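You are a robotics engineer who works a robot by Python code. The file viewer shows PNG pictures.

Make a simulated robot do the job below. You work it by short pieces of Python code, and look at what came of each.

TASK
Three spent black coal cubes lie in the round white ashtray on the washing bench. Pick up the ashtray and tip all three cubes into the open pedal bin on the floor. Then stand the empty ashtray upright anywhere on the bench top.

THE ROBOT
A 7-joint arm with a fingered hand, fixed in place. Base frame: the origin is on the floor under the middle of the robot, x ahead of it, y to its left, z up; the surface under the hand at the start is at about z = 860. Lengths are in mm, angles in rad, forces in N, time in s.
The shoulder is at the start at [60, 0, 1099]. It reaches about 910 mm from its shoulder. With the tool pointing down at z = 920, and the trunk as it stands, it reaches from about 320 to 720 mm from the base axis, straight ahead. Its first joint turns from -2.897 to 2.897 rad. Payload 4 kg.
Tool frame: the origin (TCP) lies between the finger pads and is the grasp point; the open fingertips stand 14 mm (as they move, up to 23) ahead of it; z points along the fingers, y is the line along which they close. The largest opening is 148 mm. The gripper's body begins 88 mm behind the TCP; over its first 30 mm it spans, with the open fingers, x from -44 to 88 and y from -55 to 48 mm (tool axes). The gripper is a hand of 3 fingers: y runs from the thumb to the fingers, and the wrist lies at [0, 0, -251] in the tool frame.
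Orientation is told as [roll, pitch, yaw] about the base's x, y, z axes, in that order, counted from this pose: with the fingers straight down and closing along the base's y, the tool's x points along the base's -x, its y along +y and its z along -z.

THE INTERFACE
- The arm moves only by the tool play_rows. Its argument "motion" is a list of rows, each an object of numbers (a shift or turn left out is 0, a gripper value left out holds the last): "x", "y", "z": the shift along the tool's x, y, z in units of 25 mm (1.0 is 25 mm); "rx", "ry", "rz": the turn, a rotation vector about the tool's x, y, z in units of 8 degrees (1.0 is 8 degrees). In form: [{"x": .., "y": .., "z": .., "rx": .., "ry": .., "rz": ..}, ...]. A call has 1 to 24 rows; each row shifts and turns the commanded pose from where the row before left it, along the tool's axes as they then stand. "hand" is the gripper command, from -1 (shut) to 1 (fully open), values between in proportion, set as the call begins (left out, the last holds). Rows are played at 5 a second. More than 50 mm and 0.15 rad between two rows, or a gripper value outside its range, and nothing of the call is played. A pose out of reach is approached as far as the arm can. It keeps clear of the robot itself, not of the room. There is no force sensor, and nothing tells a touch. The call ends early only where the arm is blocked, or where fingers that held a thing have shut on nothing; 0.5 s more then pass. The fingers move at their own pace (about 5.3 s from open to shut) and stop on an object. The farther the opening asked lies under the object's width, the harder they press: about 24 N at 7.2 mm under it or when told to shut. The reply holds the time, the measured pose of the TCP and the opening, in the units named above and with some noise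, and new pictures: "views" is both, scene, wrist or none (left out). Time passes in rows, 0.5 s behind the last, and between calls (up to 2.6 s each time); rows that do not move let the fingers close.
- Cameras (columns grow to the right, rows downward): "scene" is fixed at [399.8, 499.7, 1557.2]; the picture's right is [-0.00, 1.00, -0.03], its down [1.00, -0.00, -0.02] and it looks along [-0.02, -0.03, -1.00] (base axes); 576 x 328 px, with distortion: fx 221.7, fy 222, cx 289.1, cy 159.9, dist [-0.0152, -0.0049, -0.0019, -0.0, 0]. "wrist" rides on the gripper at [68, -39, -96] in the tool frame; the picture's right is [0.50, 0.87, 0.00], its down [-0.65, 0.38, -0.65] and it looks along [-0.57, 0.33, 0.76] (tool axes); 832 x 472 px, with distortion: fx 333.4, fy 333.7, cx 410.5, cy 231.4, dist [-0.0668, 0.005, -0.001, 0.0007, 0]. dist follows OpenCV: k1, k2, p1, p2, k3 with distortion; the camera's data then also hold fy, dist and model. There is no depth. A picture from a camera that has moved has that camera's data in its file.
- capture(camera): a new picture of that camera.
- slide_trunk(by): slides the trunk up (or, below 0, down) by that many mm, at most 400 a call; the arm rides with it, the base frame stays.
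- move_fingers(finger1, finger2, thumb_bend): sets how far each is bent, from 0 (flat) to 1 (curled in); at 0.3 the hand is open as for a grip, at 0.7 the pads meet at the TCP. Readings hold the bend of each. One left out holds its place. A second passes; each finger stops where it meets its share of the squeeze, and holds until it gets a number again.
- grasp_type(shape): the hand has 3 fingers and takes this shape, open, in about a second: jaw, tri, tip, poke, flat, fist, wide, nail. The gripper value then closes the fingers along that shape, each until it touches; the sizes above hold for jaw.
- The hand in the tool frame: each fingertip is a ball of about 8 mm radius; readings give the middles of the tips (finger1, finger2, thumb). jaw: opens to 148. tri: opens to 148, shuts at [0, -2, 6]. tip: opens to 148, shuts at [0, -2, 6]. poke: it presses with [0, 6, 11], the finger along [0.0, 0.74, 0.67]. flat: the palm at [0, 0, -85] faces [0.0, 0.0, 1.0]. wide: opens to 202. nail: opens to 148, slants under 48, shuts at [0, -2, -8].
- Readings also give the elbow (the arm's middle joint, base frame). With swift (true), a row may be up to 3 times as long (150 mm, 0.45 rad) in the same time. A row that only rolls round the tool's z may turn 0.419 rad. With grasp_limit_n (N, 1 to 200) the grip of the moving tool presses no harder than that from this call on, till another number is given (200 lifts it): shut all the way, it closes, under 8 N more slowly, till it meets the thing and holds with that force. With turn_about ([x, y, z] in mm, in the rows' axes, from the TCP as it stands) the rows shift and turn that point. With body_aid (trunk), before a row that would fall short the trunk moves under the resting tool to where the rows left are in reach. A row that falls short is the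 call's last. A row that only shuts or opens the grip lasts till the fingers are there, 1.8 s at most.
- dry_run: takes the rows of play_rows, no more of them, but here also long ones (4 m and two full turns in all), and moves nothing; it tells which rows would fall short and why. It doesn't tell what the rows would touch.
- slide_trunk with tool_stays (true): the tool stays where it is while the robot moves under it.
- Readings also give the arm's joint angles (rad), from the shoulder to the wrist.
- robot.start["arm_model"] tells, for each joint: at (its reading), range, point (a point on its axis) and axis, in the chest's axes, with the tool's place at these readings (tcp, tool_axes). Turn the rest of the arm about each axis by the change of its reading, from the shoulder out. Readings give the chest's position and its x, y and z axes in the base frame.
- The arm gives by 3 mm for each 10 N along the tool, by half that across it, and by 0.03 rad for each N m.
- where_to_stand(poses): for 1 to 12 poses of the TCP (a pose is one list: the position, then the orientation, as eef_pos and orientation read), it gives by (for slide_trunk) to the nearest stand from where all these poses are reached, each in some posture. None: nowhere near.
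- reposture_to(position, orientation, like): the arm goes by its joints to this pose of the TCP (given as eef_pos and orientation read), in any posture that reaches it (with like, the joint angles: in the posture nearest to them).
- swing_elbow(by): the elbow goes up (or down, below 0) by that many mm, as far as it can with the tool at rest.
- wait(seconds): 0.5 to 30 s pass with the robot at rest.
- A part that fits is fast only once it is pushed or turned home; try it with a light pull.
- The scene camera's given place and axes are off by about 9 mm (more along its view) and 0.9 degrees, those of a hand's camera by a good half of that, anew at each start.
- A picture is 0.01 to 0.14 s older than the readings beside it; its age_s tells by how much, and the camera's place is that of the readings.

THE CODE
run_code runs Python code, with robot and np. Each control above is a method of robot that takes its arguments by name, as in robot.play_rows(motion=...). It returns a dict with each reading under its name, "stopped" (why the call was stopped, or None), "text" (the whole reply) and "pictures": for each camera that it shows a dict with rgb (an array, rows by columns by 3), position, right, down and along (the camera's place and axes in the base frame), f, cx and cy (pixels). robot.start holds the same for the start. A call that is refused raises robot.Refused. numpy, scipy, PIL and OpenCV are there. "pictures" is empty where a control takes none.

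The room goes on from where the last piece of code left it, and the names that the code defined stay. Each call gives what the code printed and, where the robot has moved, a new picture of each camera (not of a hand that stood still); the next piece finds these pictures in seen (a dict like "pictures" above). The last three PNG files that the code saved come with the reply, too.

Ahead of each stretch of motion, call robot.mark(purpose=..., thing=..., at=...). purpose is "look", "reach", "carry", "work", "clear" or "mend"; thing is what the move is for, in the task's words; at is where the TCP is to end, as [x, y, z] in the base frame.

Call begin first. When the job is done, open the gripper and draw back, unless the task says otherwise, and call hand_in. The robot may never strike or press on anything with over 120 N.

Request:
begin()

```text
The code runs in /workdir/runs/start0.
time_s: 0.0
eef_pos: [207.0, 323.1, 1076.9]
orientation: [-0.001, 0.001, 0.0]
gripper_width: 148.1
shape: jaw
bend: [0.3, 0.3, 0.3]
fingertips: [[71.4, 40.7, 6.0], [-71.1, 41.0, 5.6], [-0.1, -82.2, 6.3]]
joint angles: [-1.042, 0.031, 0.105, 1.986, -0.003, 1.124, -0.422]
elbow: [77.9, 42.4, 1436.0]
trunk travel left (down, up): [-534.0, 56.0]
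chest position: [-0.2, 0.3, 1097.9]
chest axes: [[1.0, 0.0004, 0.0], [-0.0004, 1.0, -0.0001], [0.0, 0.0001, 1.0]]
at 0 s; pictures: scene, wrist
```

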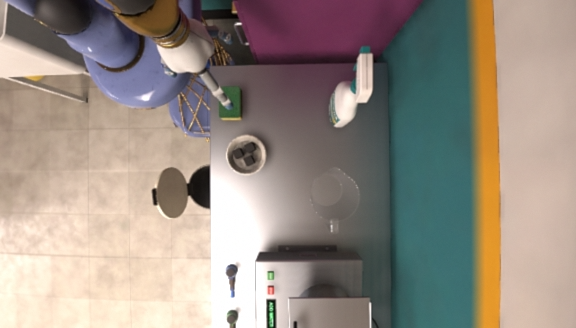

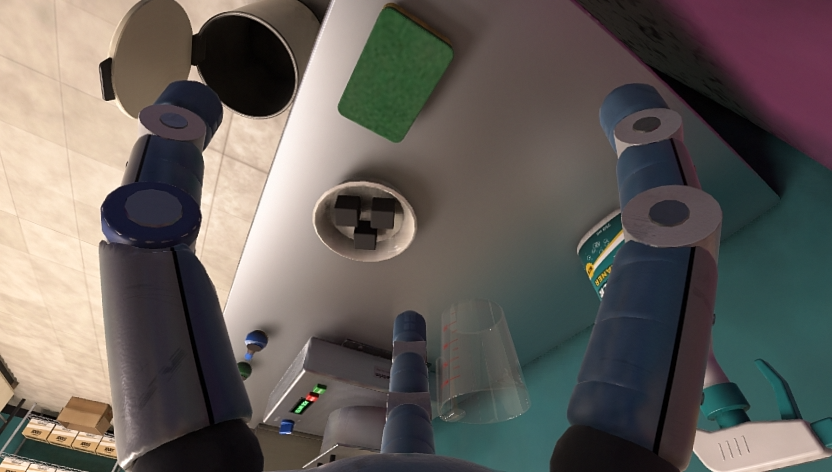

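```python
import cv2, json
from PIL import Image
s=robot.start
for k,v in s.items():
    if k!='pictures': print(k, v)
for n,p in s['pictures'].items():
    print(n,{k:v for k,v in p.items() if k!='rgb'})
    Image.fromarray(p['rgb']).save(f'{n}0.png')
im=s['pictures']['scene']['rgb']
Image.fromarray(im[60:260,120:380]).resize((1300,1000),Image.BICUBIC).save('sc_z.png')
im=s['pictures']['wrist']['rgb']
Image.fromarray(im[0:300,80:480]).resize((1600,1200),Image.BICUBIC).save('w_z.png')
```

```text
stopped None
text time_s: 0.0
eef_pos: [207.0, 323.1, 1076.9]
orientation: [-0.001, 0.001, 0.0]
gripper_width: 148.1
shape: jaw
bend: [0.3, 0.3, 0.3]
fingertips: [[71.4, 40.7, 6.0], [-71.1, 41.0, 5.6], [-0.1, -82.2, 6.3]]
joint angles: [-1.042, 0.031, 0.105, 1.986, -0.003, 1.124, -0.422]
elbow: [77.9, 42.4, 1436.0]
trunk travel left (down, up): [-534.0, 56.0]
chest position: [-0.2, 0.3, 1097.9]
chest axes: [[1.0, 0.0004, 0.0], [-0.0004, 1.0, -0.0001], [0.0, 0.0001, 1.0]]
time_s 0.0
eef_pos [207.0, 323.1, 1076.9]
orientation [-0.001, 0.001, 0.0]
gripper_width 148.1
shape jaw
bend [0.3, 0.3, 0.3]
fingertips [[71.4, 40.7, 6.0], [-71.1, 41.0, 5.6], [-0.1, -82.2, 6.3]]
joint angles [-1.042, 0.031, 0.105, 1.986, -0.003, 1.124, -0.422]
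elbow [77.9, 42.4, 1436.0]
trunk travel left (down, up) [-534.0, 56.0]
chest position [-0.2, 0.3, 1097.9]
chest axes [[1.0, 0.0004, 0.0], [-0.0004, 1.0, -0.0001], [0.0, 0.0001, 1.0]]
arm_model {'at': [-1.04214, 0.03142, 0.10472, 1.98688, -0.00367, 1.12347, -0.42289], 'range': [[-2.86234, 2.86234], [-1.46608, 2.05949], [-2.56563, 2.56563], [0.03491, 2.56563], [-2.86234, 2.86234], [-2.00713, 2.00713], [-3.00197, 3.00197]], 'point': [[60.0, -0.1, -161.7], [60.0, -0.1, 0.2], [61.6, 2.6, 101.1], [80.4, 42.2, 335.5], [125.2, 141.7, 323.7], [206.5, 322.5, 228.6], [206.5, 322.5, 158.6]], 'axis': [[0.0, 0.0001, -1.0], [-0.8634, 0.5044, 0.0001], [0.0159, 0.027, 0.9995], [-0.9114, 0.4114, 0.0034], [0.3697, 0.8224, -0.4324], [-0.9121, 0.41, 0.0], [0.0, 0.0001, -1.0]], 'slides': [False, False, False, False, False, False, False], 'tcp': [206.5, 322.5, -22.1], 'tool_axes': [[-1.0, -0.0004, 0.0], [-0.0004, 1.0, 0.0001], [0.0, 0.0001, -1.0]]}
scene {'position': array([ 399.8,  499.7, 1557.2]), 'right': array([-4.000e-04,  9.996e-01, -2.780e-02]), 'down': array([ 9.999e-01, -1.000e-04, -1.610e-02]), 'along': array([-0.0161, -0.0278, -0.9995]), 'f': 221.7, 'cx': 289.1, 'cy': 159.9, 'fy': 222.0, 'dist': array([-0.0152, -0.0049, -0.0019, -0.    ,  0.    ]), 'model': 'radial', 'age_s': 0.103}
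wrist {'position': array([ 139.8,  284.7, 1173.3]), 'right': array([-0.4999,  0.8661, -0.0011]), 'down': array([0.6544, 0.3786, 0.6545]), 'along': array([ 0.5673,  0.3265, -0.7561]), 'f': 333.4, 'cx': 410.5, 'cy': 231.4, 'fy': 333.7, 'dist': array([-0.0668,  0.005 , -0.001 ,  0.0007,  0.    ]), 'model': 'radial', 'age_s': 0.042}
at 0 s; pictures: wrist0.png, sc_z.png, w_z.png
```

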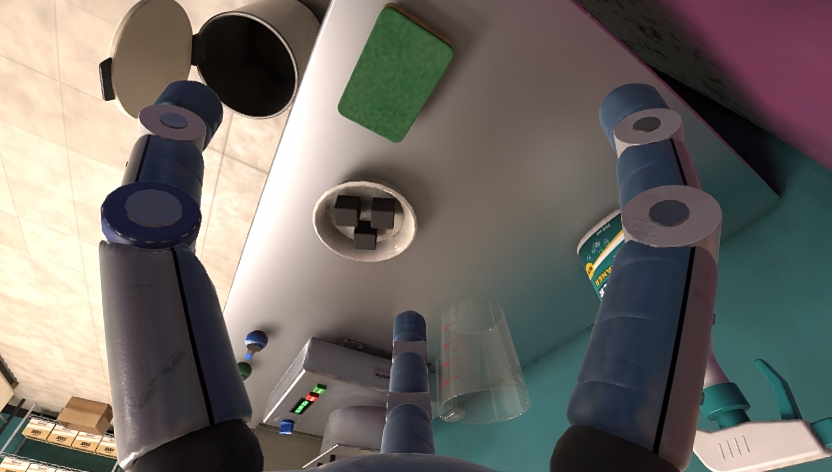

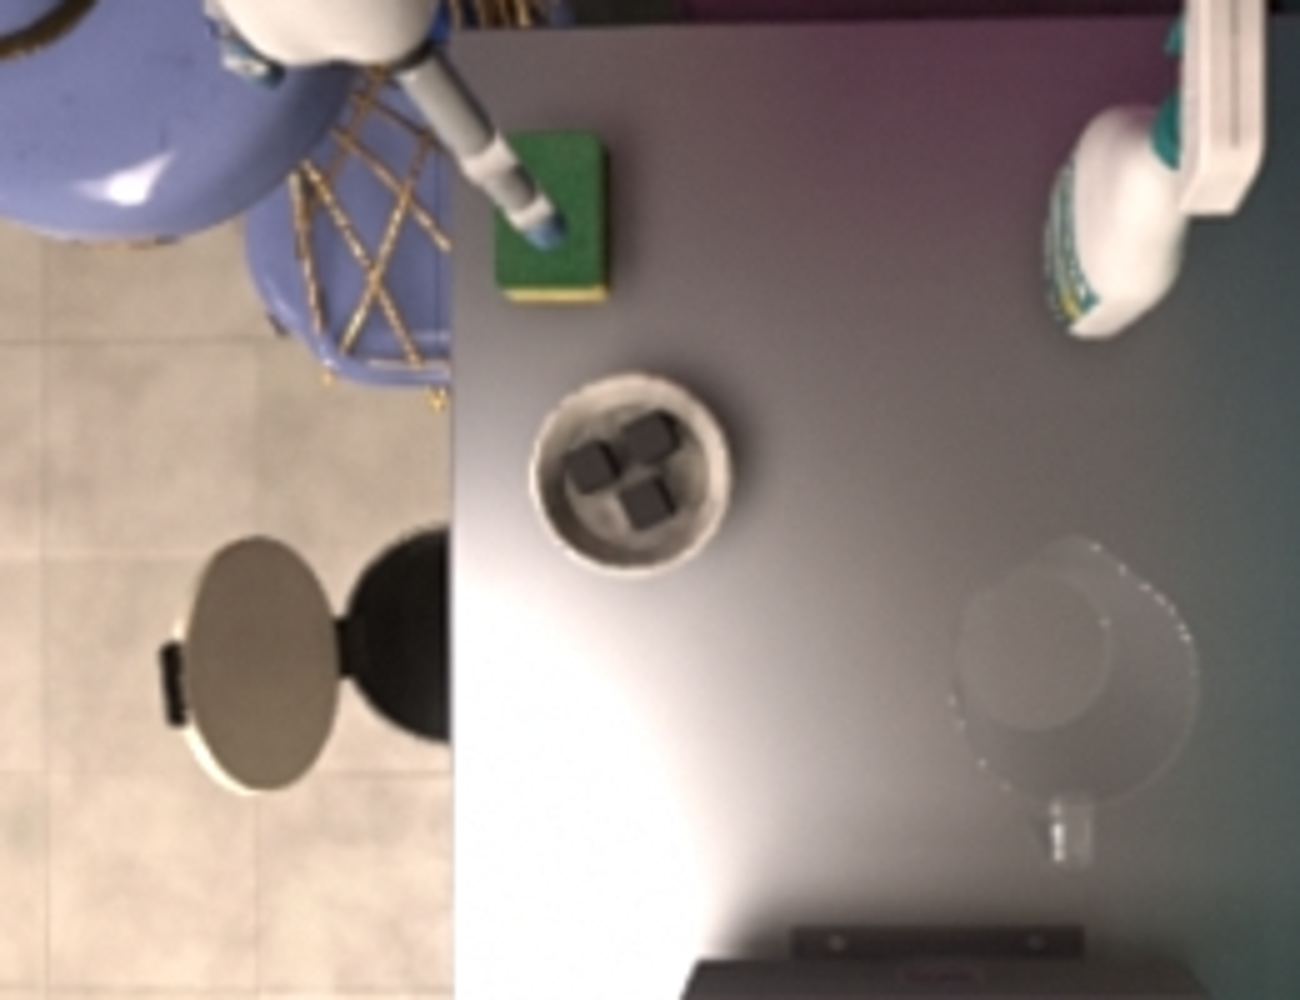

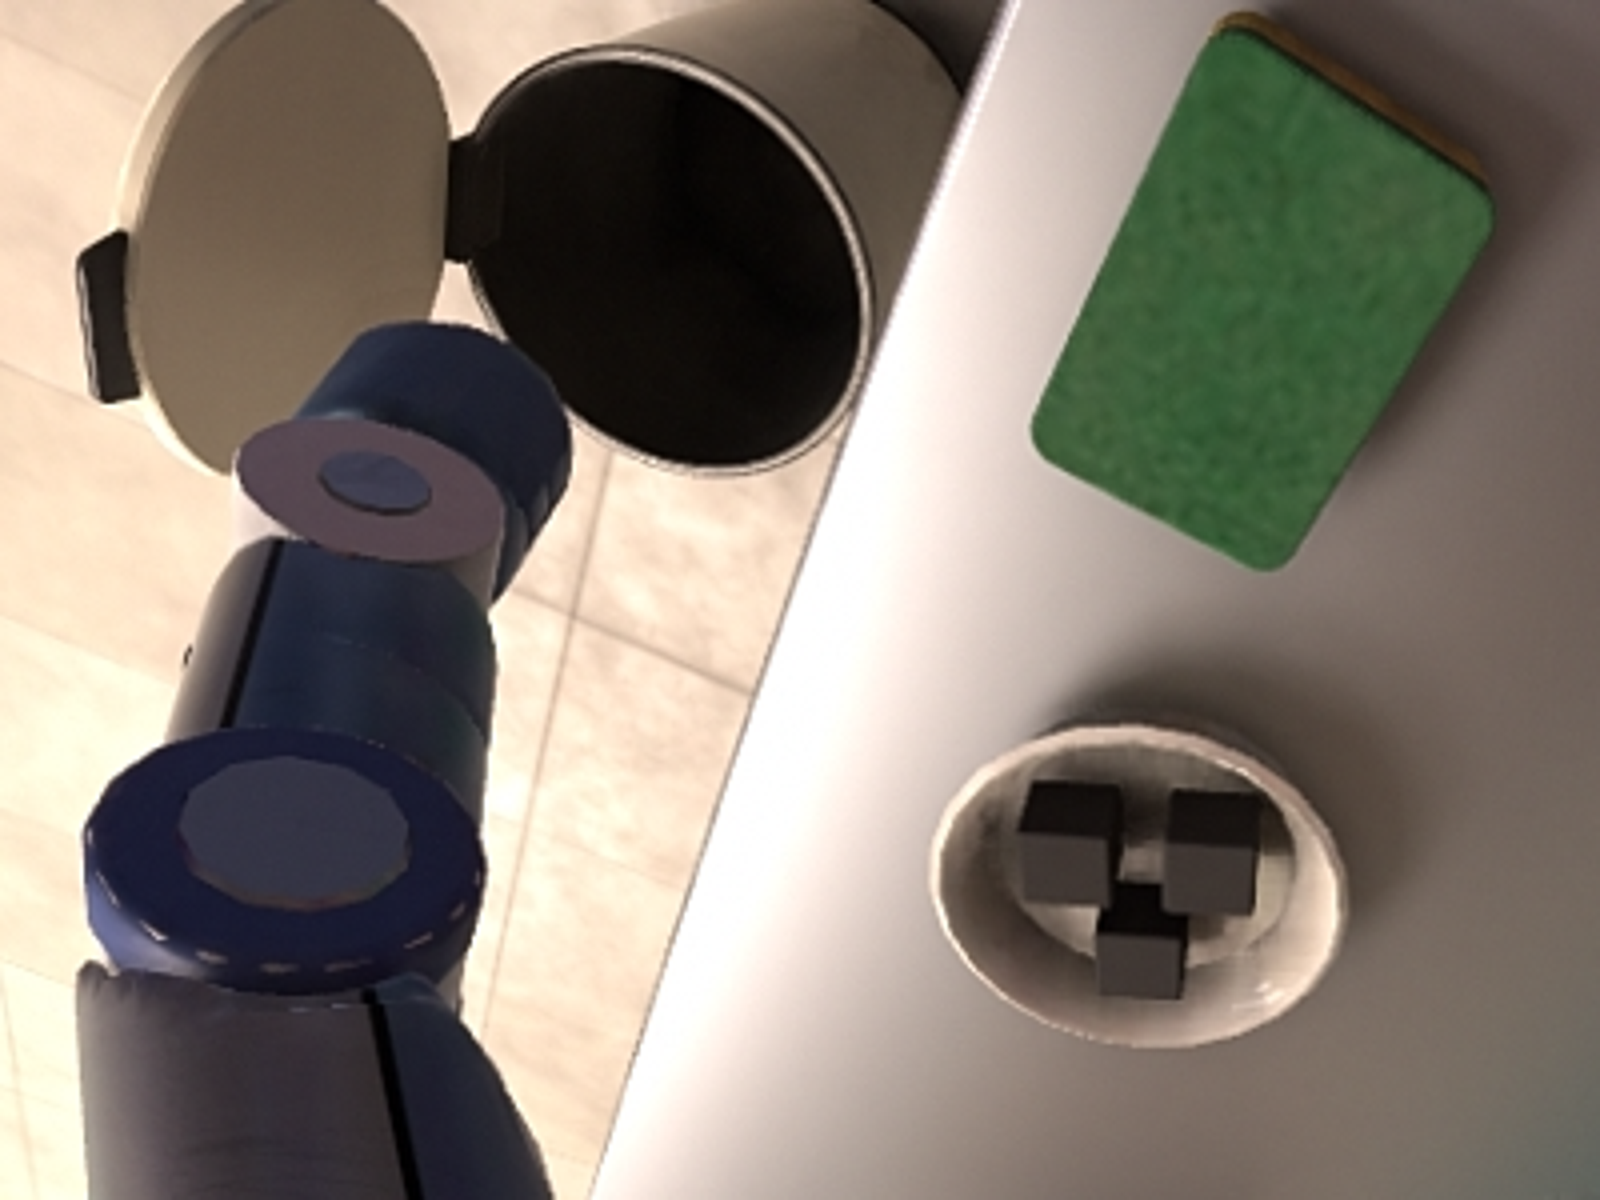

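```python
from scipy.optimize import least_squares
from scipy.spatial.transform import Rotation as Rot
def KD(p): return np.array([[p['f'],0,p['cx']],[0,p.get('fy',p['f']),p['cy']],[0,0,1]]), np.array(p['dist'],float)
def CR(p): return np.array([p['right'],p['down'],p['along']]).T
def ray(p,uv):
    K,D=KD(p)
    n=cv2.undistortPoints(np.array(uv,float).reshape(-1,1,2),K,D).reshape(-1,2)
    d=(CR(p)@np.c_[n,np.ones(len(n))].T).T
    return d/np.linalg.norm(d,axis=1)[:,None]
def onz(p,uv,z):
    d=ray(p,uv); o=np.array(p['position'])
    return o+d*((z-o[2])/d[:,2])[:,None]
def proj(p,X):
    K,D=KD(p); X=np.array(X,float).reshape(-1,3)
    c=(X-np.array(p['position']))@CR(p)
    return cv2.projectPoints(c,np.zeros(3),np.zeros(3),K,D)[0].reshape(-1,2)
def tri(ps,uvs):
    A=np.zeros((3,3));b=np.zeros(3)
    for p,uv in zip(ps,uvs):
        d=ray(p,[uv])[0];M=np.eye(3)-np.outer(d,d);A+=M;b+=M@np.array(p['position'])
    X=np.linalg.solve(A,b)
    return X,[np.round(proj(p,X)[0]-uv,1) for p,uv in zip(ps,uvs)]
S0=s['pictures']['scene'];W0=s['pictures']['wrist']
def sz(u,v): return [120+(u+.5)/5-.5,60+(v+.5)/5-.5]
def wz(u,v): return [80+(u+.5)/4-.5,(v+.5)/4-.5]
np.set_printoptions(precision=1,suppress=True)
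print('cubes')
print(tri([S0,W0],[sz(590,468),wz(1065,868)]))
print(tri([S0,W0],[sz(648,438),wz(1210,880)]))
print(tri([S0,W0],[sz(645,505),wz(1140,970)]))
print('sponge corners')
print(tri([S0,W0],[sz(497,288),wz(1025,445)]))
print(tri([S0,W0],[sz(605,288),wz(1280,585)]))
print(tri([S0,W0],[sz(602,130),wz(1505,200)]))
print('lid tab',tri([S0,W0],[sz(172,685),wz(105,315)]))
print('hinge',tri([S0,W0],[sz(345,648),wz(465,200)]))
print('buttons',tri([S0,W0],[[270.5,275],[319,390]]),tri([S0,W0],[[270.5,290],[312,398]]))
def fitcirc(obs,x0):
    def res(x):
        r=[]
        for p,uv in obs:
            P=onz(p,uv,x[2]); r+=list((np.hypot(P[:,0]-x[0],P[:,1]-x[1])-x[3]))
        return r
    o=least_squares(res,x0); return o.x,np.round(o.fun,1)
ash_s=[sz(*a) for a in [(531,475),(632,373),(733,475),(632,578),(560,404),(703,402),(703,547),(561,547)]]
ash_w=[wz(*a) for a in [(930,875),(1130,722),(1347,905),(1160,1047),(980,770),(1270,765),(1290,1005),(1000,990)]]
print(fitcirc([(S0,ash_s),(W0,ash_w)],[370,350,890,60]))
bin_s=[sz(*a) for a in [(445,526),(400,540),(365,572),(347,620),(355,680),(390,722),(445,743)]]
bin_w=[wz(*a) for a in [(610,44),(520,76),(478,130),(700,66),(800,152),(860,250),(873,330),(840,420),(730,476),(640,455),(570,405),(480,310)]]
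print(fitcirc([(S0,bin_s),(W0,bin_w)],[550,0,300,100]))
for z in (860,880,890,900):
    for p,uv in ((S0,ash_s),(W0,ash_w)):
        P=onz(p,uv,z); o=least_squares(lambda x:np.hypot(P[:,0]-x[0],P[:,1]-x[1])-x[2],[370,350,60]); print(z,o.x,np.abs(o.fun).max())
for z in (250,300,350,400):
    for p,uv in ((S0,bin_s),(W0,bin_w)):
        P=onz(p,uv,z); o=least_squares(lambda x:np.hypot(P[:,0]-x[0],P[:,1]-x[1])-x[2],[550,0,100]); print(z,o.x,np.abs(o.fun).max())
print('edge',onz(S0,[[210.5,67],[210.5,200],[211,320],[388,64],[390,320]],860))
print(onz(W0,[wz(1010,0),wz(850,420),wz(590,1200),[780,197],[575,0]],860))
```

```text
cubes
(array([367. , 330.7, 896.1]), [array([ 1.4, -0.7]), array([-4.4,  0.4])])
(array([349.1, 365.7, 898.8]), [array([ 1.2, -0.7]), array([-3.9,  0.4])])
(array([389.3, 363.7, 897.3]), [array([ 1.2, -0.7]), array([-3.7,  0.4])])
sponge corners
(array([260.6, 278. , 907.4]), [array([ 1.6, -0.7]), array([-6.5,  0.3])])
(array([261.4, 340.2, 906.8]), [array([ 0.8, -0.6]), array([-3.4,  0.4])])
(array([171.4, 338.4, 915.7]), [array([ 0.2, -0.2]), array([-1.3,  0.3])])
lid tab (array([ 549.2, -122.6,  580.8]), [array([ 2.9, -0.1]), array([-7.8, -1.5])])
hinge (array([542.4, -86. , 328.2]), [array([ 2.5, -0.5]), array([-6.2, -0.9])])
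buttons (array([714.8, 432. , 929.2]), [array([ 0.8, -0.4]), array([-1.5,  0.3])]) (array([757.7, 432.6, 928.2]), [array([ 1.1, -0.6]), array([-1.9,  0.4])])
(array([371.3, 354.3, 889.8,  59.7]), array([ 6.1,  0.6, -2.1,  4.5,  3.8, -1.9,  0.3,  5.8, -6.4, -2. ,  2. ,
       -0.9, -5.4,  1.1,  1.1, -6.6]))
(array([527.4,  38.8, 323.9, 127. ]), array([ -4.3,   3.1,   9.5,  12.7,  13.5,   8. ,  -0. ,  -4.1,  -8.4,
       -10.8,  -2.7,  -3.8,   2.6,   5.8,   5.1,   1.6,  -6. , -14.5,
        -7.2]))
860 [371.9 343.6  64.5] 0.6020498802948566
860 [393.3 366.2  63.5] 1.0151659479282813
880 [372.7 348.1  62.6] 0.5847793773443826
880 [377.1 361.   59.5] 0.9503612404650497
890 [373.1 350.4  61.7] 0.5761441236791001
890 [369.  358.4  57.4] 0.9179587196402039
900 [373.5 352.6  60.8] 0.5675088667367874
900 [360.9 355.8  55.4] 0.8855565205230391
250 [537.5  -8.2 129.4] 0.7358688893991712
250 [559.3  25.7 133.7] 7.1254879963977515
300 [532.3  11.2 124.5] 0.7077221487991494
300 [536.6  39.8 126.5] 6.739618344539778
350 [527.   30.6 119.5] 0.6795753945723106
350 [513.9  53.8 119.3] 6.353746552476494
400 [521.7  50.1 114.6] 0.6514286435509149
400 [491.1  67.8 112. ] 5.967875759533996
edge [[ 91.  227.7 860. ]
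 [516.1 230.4 860. ]
 [899.3 231.4 860. ]
 [ 87.9 791.4 860. ]
 [889.1 795.8 860. ]]
[[195.6 244.5 860. ]
 [293.6 243.3 860. ]
 [640.  242.8 860. ]
 [ 97.9 788.  860. ]
 [ 97.2 411.6 860. ]]
at 0 s; pictures: none, as the robot has not moved
```

```python
R0=np.diag([-1.,1,-1])
def Rof(o): return Rot.from_euler('xyz',o).as_matrix()@R0
def oof(R): return Rot.from_matrix(R@R0.T).as_euler('xyz')
def Rz(a): return Rot.from_euler('z',a,degrees=True).as_matrix()
def rows_from(poses,p,R):
    rows=[]
    for q,Q in poses:
        d=R.T@(np.array(q)-p)/25; w=Rot.from_matrix(R.T@Q).as_rotvec(degrees=True)/8
        rows.append(dict(x=float(d[0]),y=float(d[1]),z=float(d[2]),rx=float(w[0]),ry=float(w[1]),rz=float(w[2])))
        p=np.array(q,float);R=Q
    return rows
p0=np.array(s['eef_pos']);Rs=Rof(s['orientation'])
# finger geometry in tool frame
def toolray(W,r,uv):
    R=Rof(r['orientation']);return R.T@(W['position']-np.array(r['eef_pos'])),(R.T@ray(W,uv).T).T
for name,uvs,n,e in (('thumb',[[174,121],[153,209],[192,100]],np.array([1,0,0]),np.array([0,-1,0])),('f1',[[647,125],[670,213],[630,104]],np.array([.5,-.866,0]),np.array([.866,.5,0]))):
    o,d=toolray(W0,s,uvs)
    for w in (0,9,11):
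        P=o+d*((w-o@n)/(d@n))[:,None]; print(name,w,np.c_[P@e,P[:,2]].round(1).tolist())
def pourR(az,tilt,gap=330):
    # tool z swings toward azimuth az; the gap (base azimuth at yaw 0) goes down
    yaw=az+180-gap
    ax=Rz(az)@np.array([0,-1.,0])
    return Rot.from_rotvec(ax*np.radians(tilt)).as_matrix()@Rz(yaw)@R0
print(pourR(0,90))
for drop in (400,530):
  for z in (480,560,640):
    poses=[([372,357,960],Rz(-100)@R0),([545,35,960],pourR(4,0))]+[([545,35,z+drop],pourR(4,t)) for t in (0,30,60,80,90,100,110,115,120,125,130)]
    r=robot.dry_run(motion=rows_from(poses,p0,Rs)); print(drop,z,r['text'])
```

```text
thumb 0 [[80.5, -3.8], [67.4, -38.2], [82.5, 11.0]]
thumb 9 [[74.9, -16.1], [63.6, -45.9], [76.6, -3.4]]
thumb 11 [[73.6, -18.9], [62.7, -47.7], [75.3, -6.5]]
f1 0 [[79.6, -5.8], [67.3, -39.5], [81.6, 8.3]]
f1 9 [[74.2, -17.9], [63.5, -47.2], [75.9, -5.7]]
f1 11 [[72.9, -20.6], [62.7, -48.9], [74.6, -8.9]]
[[ 0.   0.   1. ]
 [ 0.5 -0.9  0. ]
 [ 0.9  0.5 -0. ]]
400 480 every row is in reach
fingertips at the last pose, as now bent (base frame): [[497.0, 31.0, 946.0], [581.0, -34.0, 852.0], [571.0, 108.0, 852.0]]
400 560 would fall short: row 6, 7 (row 6: joint 4 at its end (1 is at the shoulder); short by 2.0 mm and 0.227 rad; another posture of the arm reaches the last pose; with body_aid the robot looks for a place from which the rows are in reach)
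fingertips at the last pose, as now bent (base frame): [[497.0, 31.0, 1026.0], [581.0, -34.0, 932.0], [571.0, 108.0, 932.0]]
400 640 would fall short: row 6, 7, 8, 9, 10, 11, 12, 13 (row 6: joint 4 at its end (1 is at the shoulder); short by 1.0 mm and 0.244 rad; another posture of the arm reaches the last pose; with body_aid the robot looks for a place from which the rows are in reach)
fingertips at the last pose, as now bent (base frame): [[497.0, 31.0, 1106.0], [581.0, -34.0, 1012.0], [571.0, 108.0, 1012.0]]
530 480 would fall short: row 6, 7, 8, 9, 10, 11, 12, 13 (row 6: joint 4 at its end (1 is at the shoulder); short by 2.0 mm and 0.262 rad; another posture of the arm reaches the last pose; with body_aid the robot looks for a place from which the rows are in reach)
fingertips at the last pose, as now bent (base frame): [[497.0, 31.0, 1076.0], [581.0, -34.0, 982.0], [571.0, 108.0, 982.0]]
530 560 would fall short: row 6, 7, 8, 9, 10, 11, 12, 13 (row 6: joint 4 at its end (1 is at the shoulder); short by 2.0 mm and 0.157 rad; another posture of the arm reaches the last pose; with body_aid the robot looks for a place from which the rows are in reach)
fingertips at the last pose, as now bent (base frame): [[497.0, 31.0, 1156.0], [580.0, -34.0, 1062.0], [571.0, 108.0, 1062.0]]
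530 640 would fall short: row 7, 8, 9, 10, 11, 12, 13 (row 7: joint 4 at its end (1 is at the shoulder); short by 2.0 mm and 0.122 rad; another posture of the arm reaches the last pose; with body_aid the robot looks for a place from which the rows are in reach)
fingertips at the last pose, as now bent (base frame): [[496.0, 31.0, 1236.0], [580.0, -34.0, 1142.0], [570.0, 108.0, 1142.0]]
at 0 s; pictures: scene, wrist
```

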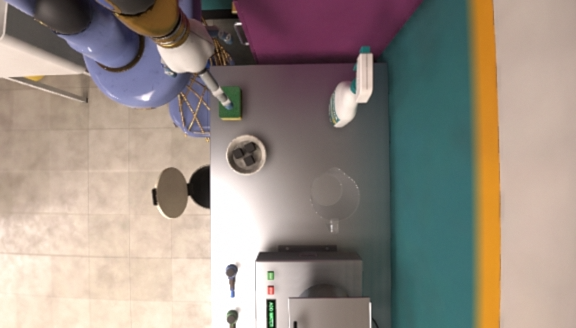

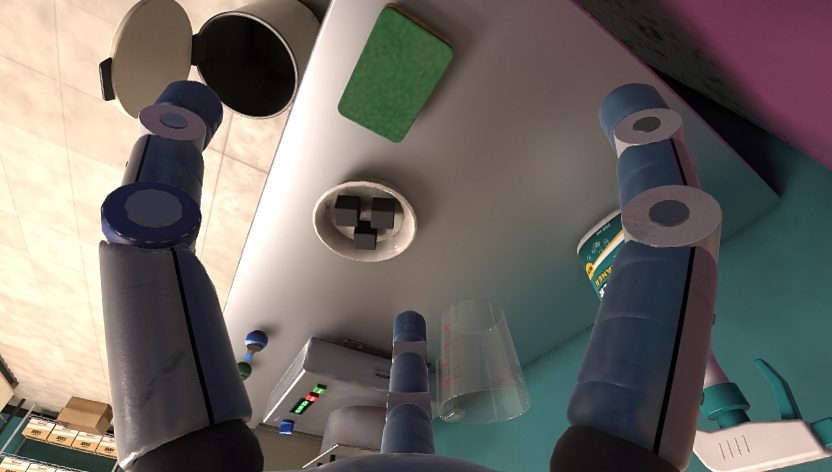

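```python
AM=s['arm_model'];qa=np.array(AM['at']);QR=np.array(AM['range']);PT=np.array(AM['point']);AX=np.array(AM['axis']);AX/=np.linalg.norm(AX,axis=1)[:,None]
def fk(q,cz):
    R=np.eye(3);t=np.zeros(3);pts=[]
    for i in range(7):
        pts.append(R@PT[i]+t)
        Ri=Rot.from_rotvec(AX[i]*(q[i]-qa[i])).as_matrix()
        t=R@(PT[i]-Ri@PT[i])+t;R=R@Ri
    c=np.array([0,0,cz])
    return R@np.array(AM['tcp'])+t+c,R@np.array(AM['tool_axes']).T,np.array(pts)+c
def ik(p,R,cz,q0,ey=None,lim=False):
    def f(q):
        a,B,pts=fk(q,cz)
        r=list(a-p)+list(300*Rot.from_matrix(B@R.T).as_rotvec())+list(0.3*(q-q0))
        if ey is not None: r.append(0.1*(pts[3][1]-ey))
        return r
    o=least_squares(f,q0,bounds=(QR[:,0],QR[:,1]) if lim else (-np.inf,np.inf));return o.x,np.abs(o.fun[:6]).max()
np.set_printoptions(precision=2,suppress=True,linewidth=160)
print(fk(qa,1097.9)[0])
def pourpose(lip,az,t):
    R=pourR(az,t); g=np.array([-np.cos(np.radians(330)),np.sin(np.radians(330)),0])
    L=g*58+np.array([0,0,-8]); return np.array(lip)-R@L,R
for cz in (565,700,780):
 for lz in (420,500):
  for az in (4,-20):
   for ey in (30,-150):
    q=np.array([0,0.8,0,1.6,0,0.7,1.0]);out=[]
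    for t in (0,30,60,90,110,120):
        p,R=pourpose([570,35,lz],az,t);q,e=ik(p,R,cz,q,ey);out.append(q)
    out=np.array(out);pts=fk(q,cz)[2]
    print(cz,lz,az,ey,'max j2 %.2f j4 %.2f j6 %.2f'%(out[:,1].max(),out[:,3].max(),np.abs(out[:,5]).max()),q,'elbow',pts[3].round(),'wrist',pts[5].round())
```

```text
[ 206.5  322.5 1075.8]
565 420 4 30 max j2 1.15 j4 2.48 j6 2.36 [-0.1   1.15 -0.03  2.26  0.04 -2.36  1.09] elbow [380.  30. 670.] wrist [331.  18. 349.]
565 420 4 -150 max j2 1.41 j4 2.48 j6 2.14 [ 0.52  1.29  0.51  2.26 -3.87  2.14  3.48] elbow [ 357. -150.  626.] wrist [331.  18. 349.]
565 420 -20 30 max j2 1.18 j4 2.36 j6 2.39 [-0.06  1.18  0.31  2.16  0.42 -2.39  0.83] elbow [384.  30. 660.] wrist [345. 117. 349.]
565 420 -20 -150 max j2 1.59 j4 2.36 j6 2.26 [ 0.54  1.59  0.86  2.16 -3.85  2.26  2.94] elbow [ 362. -150.  534.] wrist [345. 117. 349.]
565 500 4 30 max j2 0.87 j4 2.53 j6 2.23 [-0.11  0.87 -0.04  2.41  0.04 -2.23  1.09] elbow [339.  30. 754.] wrist [331.  18. 429.]
565 500 4 -150 max j2 1.30 j4 2.53 j6 2.07 [ 0.58  1.05  0.63  2.41 -3.71  2.07  3.53] elbow [ 328. -150.  707.] wrist [331.  18. 429.]
565 500 -20 30 max j2 0.92 j4 2.41 j6 2.27 [-0.06  0.92  0.33  2.3  -2.66  2.27  3.95] elbow [347.  30. 743.] wrist [345. 117. 429.]
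565 500 -20 -150 max j2 1.36 j4 2.41 j6 2.27 [ 0.55  1.36  0.97  2.3  -3.63  2.27  2.97] elbow [ 360. -150.  615.] wrist [345. 117. 429.]
700 420 4 30 max j2 1.56 j4 2.26 j6 2.41 [-0.09  1.56 -0.02  1.9   0.04 -2.41  1.08] elbow [396.  30. 668.] wrist [331.  18. 349.]
700 420 4 -150 max j2 1.69 j4 2.26 j6 2.12 [ 0.52  1.69  0.44  1.9  -4.06  2.12  3.46] elbow [ 355. -150.  626.] wrist [331.  18. 349.]
700 420 -20 30 max j2 1.59 j4 2.18 j6 2.42 [-0.06  1.59  0.28  1.8  -2.85  2.42  3.96] elbow [395.  30. 659.] wrist [345. 117. 349.]
700 420 -20 -150 max j2 2.02 j4 2.18 j6 2.13 [ 0.62  2.02  0.81  1.8  -4.19  2.09  2.97] elbow [ 313. -150.  532.] wrist [345. 117. 349.]
700 500 4 30 max j2 1.32 j4 2.41 j6 2.40 [-0.09  1.32 -0.02  2.13  0.04 -2.4   1.08] elbow [394.  30. 748.] wrist [331.  18. 429.]
700 500 4 -150 max j2 1.46 j4 2.41 j6 2.15 [ 0.51  1.46  0.46  2.13 -3.95  2.15  3.46] elbow [ 364. -150.  706.] wrist [331.  18. 429.]
700 500 -20 30 max j2 1.35 j4 2.30 j6 2.42 [-0.06  1.35  0.3   2.03  0.37 -2.42  0.83] elbow [395.  30. 739.] wrist [345. 117. 429.]
700 500 -20 -150 max j2 1.75 j4 2.30 j6 2.22 [ 0.56  1.75  0.82  2.03 -3.98  2.22  2.94] elbow [ 351. -150.  615.] wrist [345. 117. 429.]
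780 420 4 30 max j2 1.79 j4 2.14 j6 2.36 [-0.1   1.79 -0.02  1.61  0.05 -2.36  1.09] elbow [379.  30. 671.] wrist [331.  18. 349.]
780 420 4 -150 max j2 1.94 j4 2.14 j6 2.01 [ 0.57  1.94  0.47  1.61 -4.2   2.01  3.5 ] elbow [ 322. -150.  627.] wrist [331.  18. 349.]
780 420 -20 30 max j2 1.83 j4 2.07 j6 2.37 [-0.06  1.83  0.28  1.51  0.21 -2.37  0.79] elbow [375.  30. 661.] wrist [345. 117. 349.]
780 420 -20 -150 max j2 2.38 j4 2.07 j6 1.96 [ 0.8   2.38  0.93  1.51 -4.52  1.81  3.03] elbow [ 232. -135.  521.] wrist [345. 117. 349.]
780 500 4 30 max j2 1.56 j4 2.26 j6 2.41 [-0.09  1.56 -0.02  1.9   0.04 -2.41  1.08] elbow [396.  30. 748.] wrist [331.  18. 429.]
780 500 4 -150 max j2 1.69 j4 2.26 j6 2.12 [ 0.52  1.69  0.44  1.9  -4.06  2.12  3.46] elbow [ 355. -150.  706.] wrist [331.  18. 429.]
780 500 -20 30 max j2 1.59 j4 2.18 j6 2.42 [-0.06  1.59  0.28  1.8  -2.85  2.42  3.96] elbow [395.  30. 739.] wrist [345. 117. 429.]
780 500 -20 -150 max j2 2.02 j4 2.18 j6 2.13 [ 0.62  2.02  0.81  1.8  -4.19  2.09  2.97] elbow [ 313. -150.  612.] wrist [345. 117. 429.]
at 0 s; pictures: none, as the robot has not moved
```

```python
from scipy.spatial.transform import Slerp
def ease(n,ramp=2):
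    w=np.ones(n)
    for i in range(min(ramp,n//2)): w[i]=w[-1-i]=(i+1)/(ramp+1)
    return np.cumsum(w)/w.sum()
def line(p,R,q,Q,n,ramp=2):
    sl=Slerp([0,1],Rot.from_matrix([R,Q]))
    return [(np.array(p)+(np.array(q)-np.array(p))*t,sl(min(t,1)).as_matrix()) for t in ease(n,ramp)]
def pose(r): return np.array(r['eef_pos'],float),Rof(r['orientation'])
Rg=Rz(-100)@R0
robot.mark(purpose='reach',thing='ashtray',at=[372,357,880])
r1=robot.play_rows(motion=rows_from(line(p0,Rs,[372,357,960],Rg,15),p0,Rs),hand=1,views='both')
print(r1['text'])
W1=r1['pictures']['wrist'];S1=r1['pictures']['scene']
Image.fromarray(W1['rgb']).resize((1664,944),Image.BICUBIC).save('w1.png')
```

```text
time_s: 3.5
eef_pos: [372.0, 356.5, 959.3]
orientation: [-0.003, 0.004, -1.747]
gripper_width: 148.1
shape: jaw
bend: [0.3, 0.3, 0.3]
fingertips: [[71.4, 40.7, 6.0], [-71.1, 41.0, 5.6], [-0.1, -82.2, 6.3]]
joint angles: [-0.984, 0.504, -0.175, 1.723, 0.11, 0.922, 0.941]
elbow: [172.6, 157.3, 1372.9]
joints allow a turn about the tool's z of: [2.793, -4.887]
trunk travel left (down, up): [-534.0, 56.0]
chest position: [0.0, 0.5, 1097.9]
chest axes: [[1.0, 0.0, -0.0002], [0.0, 1.0, -0.0003], [0.0002, 0.0003, 1.0]]
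at 3 s; pictures: scene, wrist, w1.png
```

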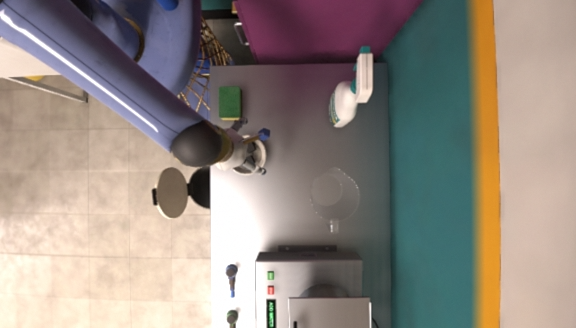

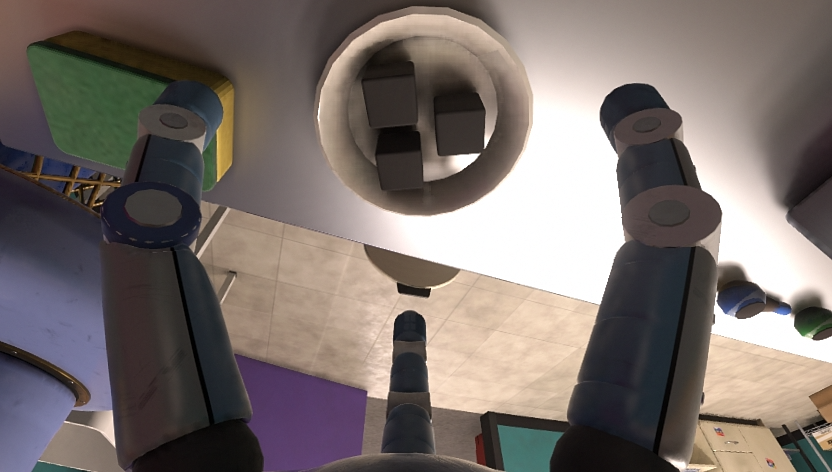

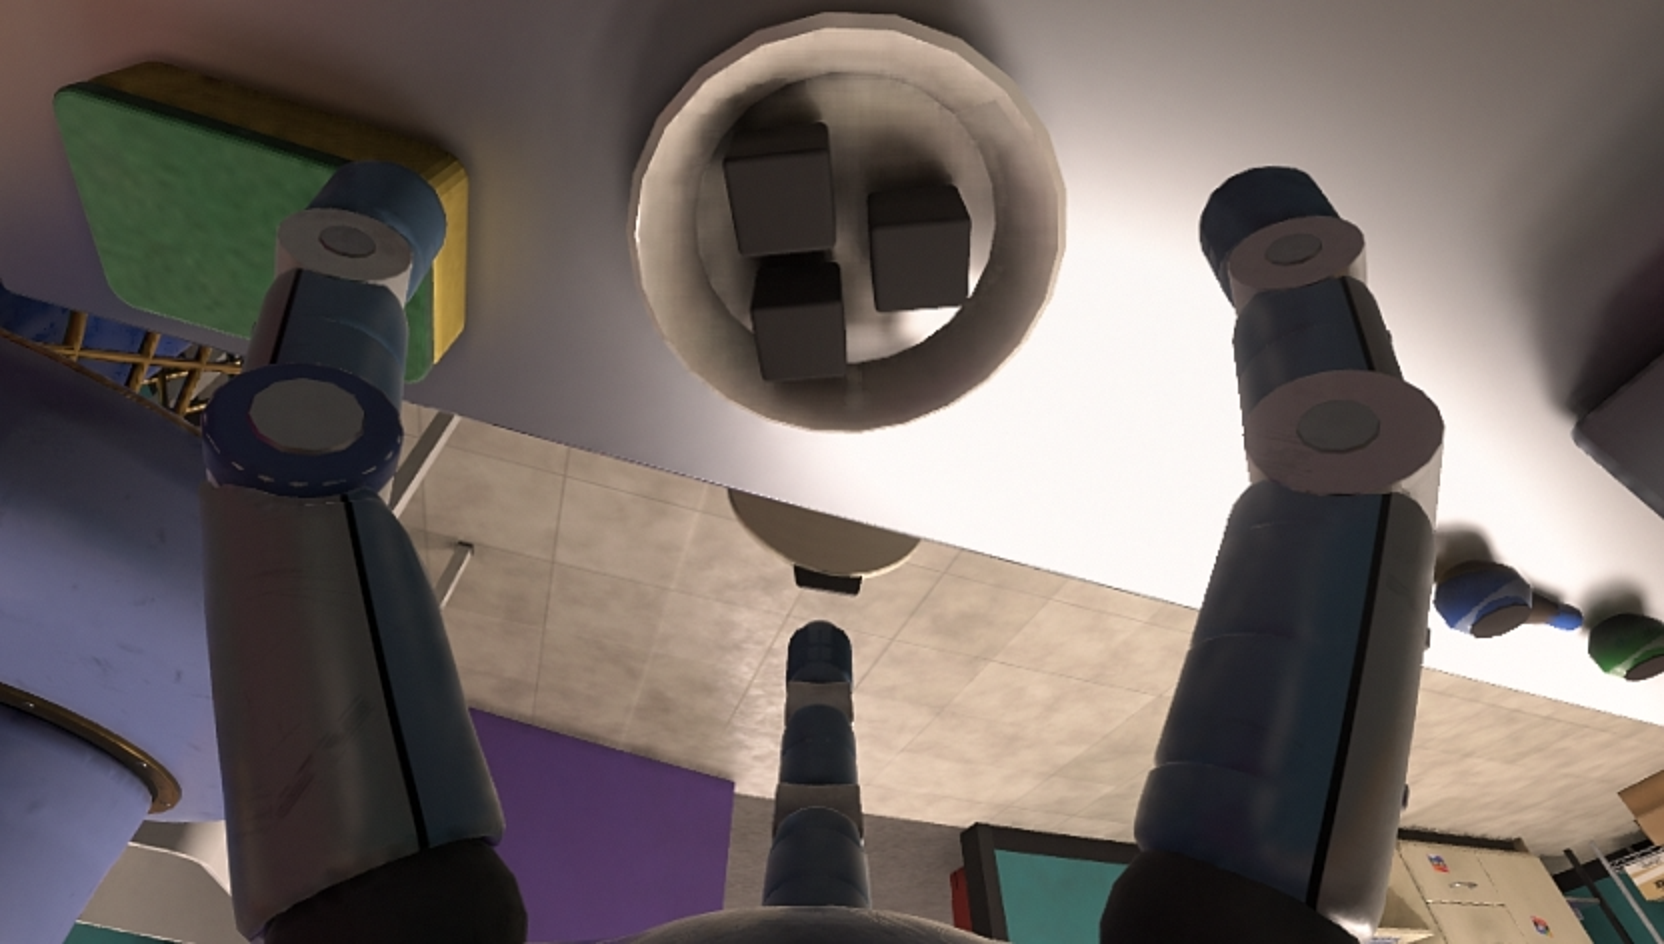

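```python
def h2(u,v): return [(u+.5)/2-.5,(v+.5)/2-.5]
ash_1=[h2(*a) for a in [(850,12),(745,33),(680,95),(640,180),(628,240),(645,315),(700,382),(770,422),(850,433),(935,415),(1000,370),(1050,295),(1067,225),(1050,135),(1005,65),(940,25)]]
flo_1=[h2(*a) for a in [(850,72),(770,92),(715,150),(697,225),(715,295),(860,363),(920,345),(970,300),(995,225),(985,160),(930,95)]]
flo_0=[wz(*a) for a in [(1295,880),(1270,935),(1215,965),(1060,948),(1010,910),(985,850)]]
def adj(p,x):
    q=dict(p);C=CR(p);q['position']=np.array(p['position'])+C@x[:3];C2=C@Rot.from_rotvec(x[3:6],degrees=True).as_matrix()
    q['right'],q['down'],q['along']=C2.T;return q
CAM={'S':S0,'W0':W0,'W1':W1}
points={
 'cubeA':[('S',sz(590,468)),('W0',wz(1065,868)),('W1',h2(800,345))],
 'cubeB':[('S',sz(648,438)),('W0',wz(1210,880)),('W1',h2(781,205))],
 'cubeC':[('S',sz(645,505)),('W0',wz(1140,970)),('W1',h2(921,268))],
 'sp1':[('S',sz(602,130)),('W0',wz(1505,200)),('W1',h2(48,80))],
 'tab':[('S',sz(168,685)),('W0',wz(95,315)),('W1',h2(827,588))],
 'hinge':[('S',sz(345,648)),('W0',wz(465,200))],
 'g':[('S',[270.5,275]),('W0',[319,390])],'r':[('S',[270.5,290]),('W0',[312,398])],
}
circles={'ash':([('S',ash_s),('W0',ash_w),('W1',ash_1)],[372,357,890,59]),
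 'floor':([('W0',flo_0),('W1',flo_1)],[372,357,865,45]),
 'bin':([('S',bin_s),('W0',bin_w)],[530,35,320,125])}
edge=[('S',[[210.5,67],[210.5,200],[211,320]]),('W0',[wz(1010,0),wz(850,420),wz(590,1200)]),('W1',[h2(460,417),h2(730,488),h2(1195,609),h2(1660,725)])]
def BA():
    x0=[0]*12+[860,240,0]
    for k,o in points.items(): x0+=list(tri([CAM[c] for c,_ in o],[u for _,u in o])[0])
    for k,(o,c) in circles.items(): x0+=c
    def cams(x): return {k:adj(p,x[:6] if k=='S' else x[6:12]) for k,p in CAM.items()}
    def res(x):
        C=cams(x);r=list(x[:3]/[5,5,9])+list(x[3:6]/.6)+list(x[6:9]/[3,3,5])+list(x[9:12]/.35)+[(x[12]-860)/4,x[14]/.02];i=15
        for k,o in points.items():
            for c,u in o: r+=list((proj(C[c],x[i:i+3])[0]-u)/(2 if k in('tab','hinge','sp1') else 1))
            i+=3
        for k,(o,_) in circles.items():
            for c,u in o:
                P=onz(C[c],u,x[i+2]);sc=np.linalg.norm(P-C[c]['position'],axis=1)/C[c]['f']
                r+=list((np.hypot(P[:,0]-x[i],P[:,1]-x[i+1])-x[i+3])/sc/1.3)
            i+=4
        for c,u in edge:
            P=onz(C[c],u,x[12]);sc=np.linalg.norm(P-C[c]['position'],axis=1)/C[c]['f'];r+=list((P[:,1]-x[13]-x[14]*(P[:,0]-400))/sc)
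        r+=list((onz(C['S'],[[388,64]],x[12])-onz(C['W0'],[[780,197]],x[12]))[0,:2]/5)
        return np.array(r)
    o=least_squares(res,np.array(x0,float),loss='soft_l1');x=o.x
    print('cam',x[:6],x[6:12],'bench',x[12:15],'rms',np.sqrt((o.fun**2).mean()));i=15
    for k in points: print(k,x[i:i+3]);i+=3
    for k in circles: print(k,x[i:i+4]);i+=4
    return x,cams(x)
xb,CC=BA()
for z in (880,885,890,895):
    P=onz(W1,ash_1,z); o=least_squares(lambda x:np.hypot(P[:,0]-x[0],P[:,1]-x[1])-x[2],[370,350,60]); print(z,o.x,np.abs(o.fun).max())
p1,R1=pose(r1)
print('tips',proj(W1,p1+np.array(r1['fingertips'])@R1.T),proj(CC['W1'],p1+np.array(r1['fingertips'])@R1.T))
im=W1['rgb'][0:240,290:560].astype(float)/255
Image.fromarray((im**.7*255).astype(np.uint8)).resize((1350,1200),Image.BICUBIC).save('w1.png')
```

```text
cam [ 0.17  0.99 11.75 -0.23  0.6   0.3 ] [-0.73  1.87 -3.75  0.04  0.01 -0.14] bench [857.88 241.41  -0.  ] rms 0.5367385803344588
cubeA [371.56 334.61 891.34]
cubeB [354.13 371.14 891.8 ]
cubeC [393.9  368.36 892.74]
sp1 [173.38 343.86 890.4 ]
tab [ 545.49 -111.76  591.85]
hinge [546.88 -82.45 314.25]
g [712.18 434.26 932.57]
r [754.17 435.06 931.7 ]
ash [376.54 359.6  884.24  59.86]
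floor [376.65 359.74 867.36  44.28]
bin [532.3   40.81 314.75 125.31]
880 [377.92 358.63  59.96] 1.5264733071538217
885 [376.98 360.64  58.24] 1.4829095717926535
890 [376.04 362.65  56.53] 1.4393458361433673
895 [375.1  364.66  54.82] 1.395782100116726
tips [[638.93 106.81]
 [411.94 331.18]
 [187.67 108.25]] [[633.42 106.22]
 [412.9  326.14]
 [197.57 106.35]]
at 3 s; pictures: w1.png
```

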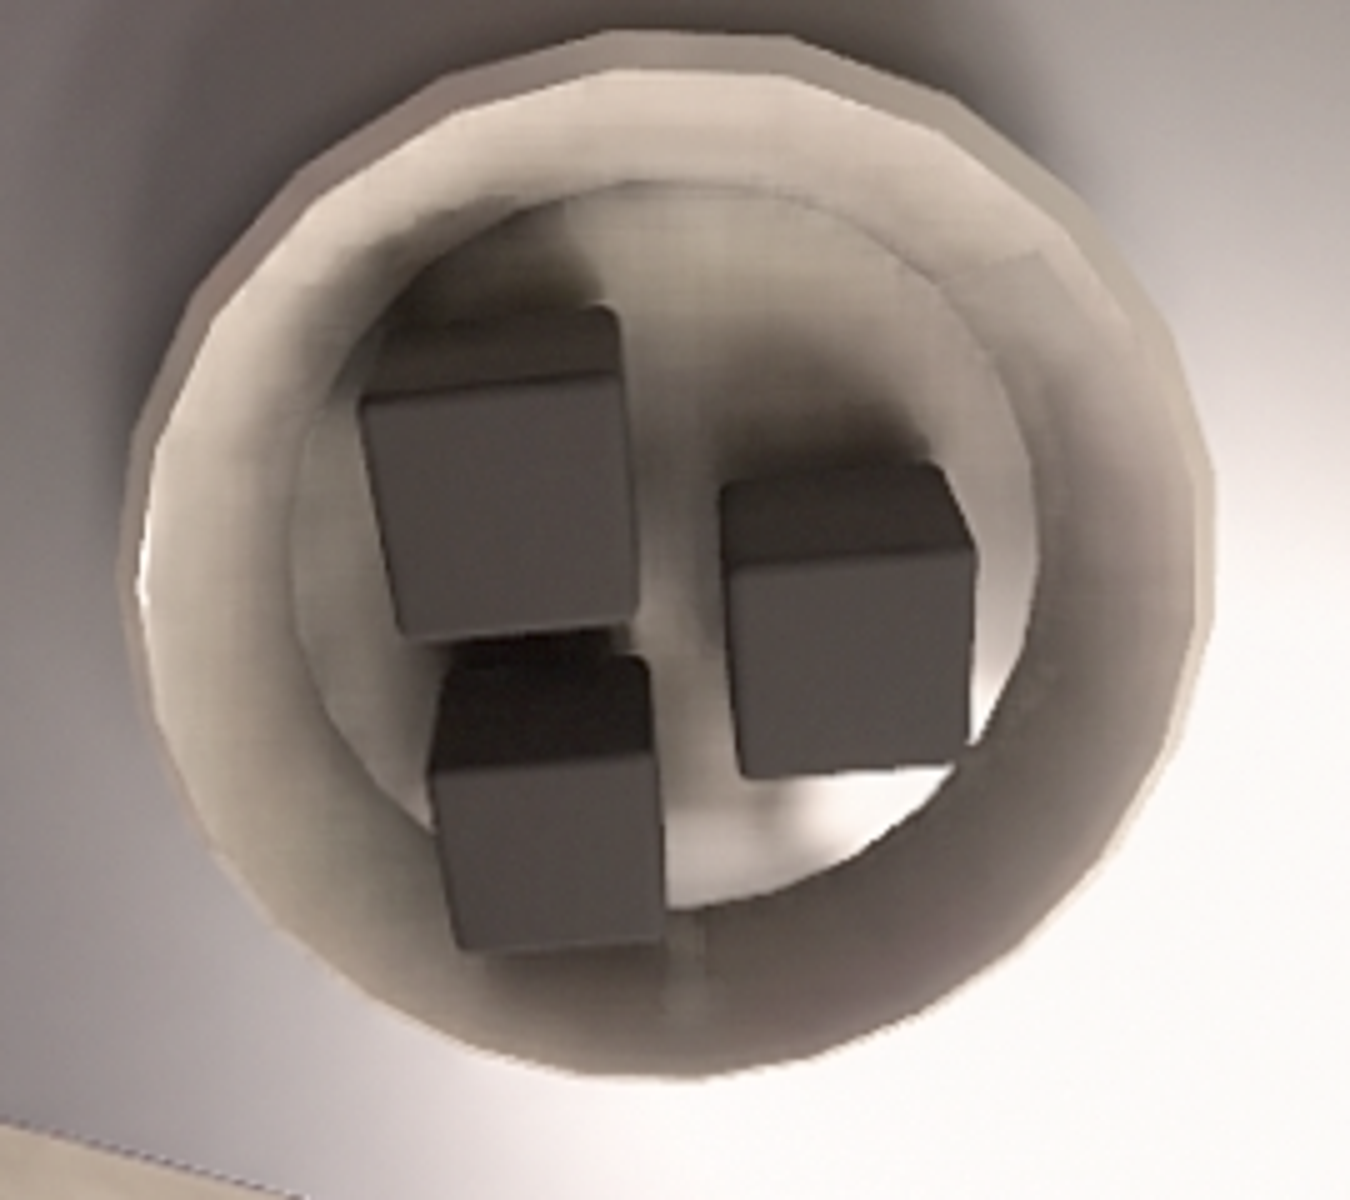

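```python
pc=np.array([372,357,960.]);Rc=Rg
G=np.array([376.5,359.8,885.5])
robot.mark(purpose='reach',thing='ashtray',at=G.tolist())
r2=robot.play_rows(motion=rows_from(line(pc,Rc,G,Rg,6),pc,Rc),views='wrist');pc=G.copy()
print(r2['text'])
Image.fromarray(r2['pictures']['wrist']['rgb']).save('w2.png')
if r2['stopped'] is None and np.linalg.norm(np.array(r2['eef_pos'])-G)<3:
    r3=robot.play_rows(motion=[{}],hand=-1,views='both');print(r3['text'])
    Image.fromarray(r3['pictures']['wrist']['rgb']).resize((1664,944),Image.BICUBIC).save('w3.png')
```

```text
time_s: 5.0
eef_pos: [377.3, 359.4, 883.2]
orientation: [-0.001, 0.004, -1.745]
gripper_width: 148.1
shape: jaw
bend: [0.3, 0.3, 0.3]
fingertips: [[71.4, 40.7, 6.0], [-71.1, 41.0, 5.6], [-0.1, -82.2, 6.3]]
joint angles: [-0.984, 0.653, -0.182, 1.747, 0.164, 0.756, 0.894]
elbow: [194.5, 194.0, 1344.9]
joints allow a turn about the tool's z of: [2.793, -4.887]
trunk travel left (down, up): [-534.0, 56.0]
chest position: [0.1, -0.4, 1099.4]
chest axes: [[1.0, 0.0, 0.0], [0.0, 1.0, -0.0002], [0.0, 0.0002, 1.0]]
time_s: 8.3
eef_pos: [377.5, 359.3, 883.8]
orientation: [-0.001, 0.004, -1.745]
gripper_width: 107.7
shape: jaw
bend: [0.41, 0.41, 0.41]
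fingertips: [[52.7, 30.6, 6.6], [-52.5, 29.5, 6.8], [-0.1, -61.9, 6.4]]
joint angles: [-0.983, 0.649, -0.182, 1.749, 0.164, 0.754, 0.892]
elbow: [194.8, 187.3, 1346.3]
joints allow a turn about the tool's z of: [2.793, -4.887]
trunk travel left (down, up): [-534.0, 56.0]
chest position: [0.3, -0.3, 1099.3]
chest axes: [[1.0, 0.0, -0.0002], [0.0, 1.0, -0.0003], [0.0002, 0.0003, 1.0]]
at 8 s; pictures: scene, wrist, w2.png, w3.png
```

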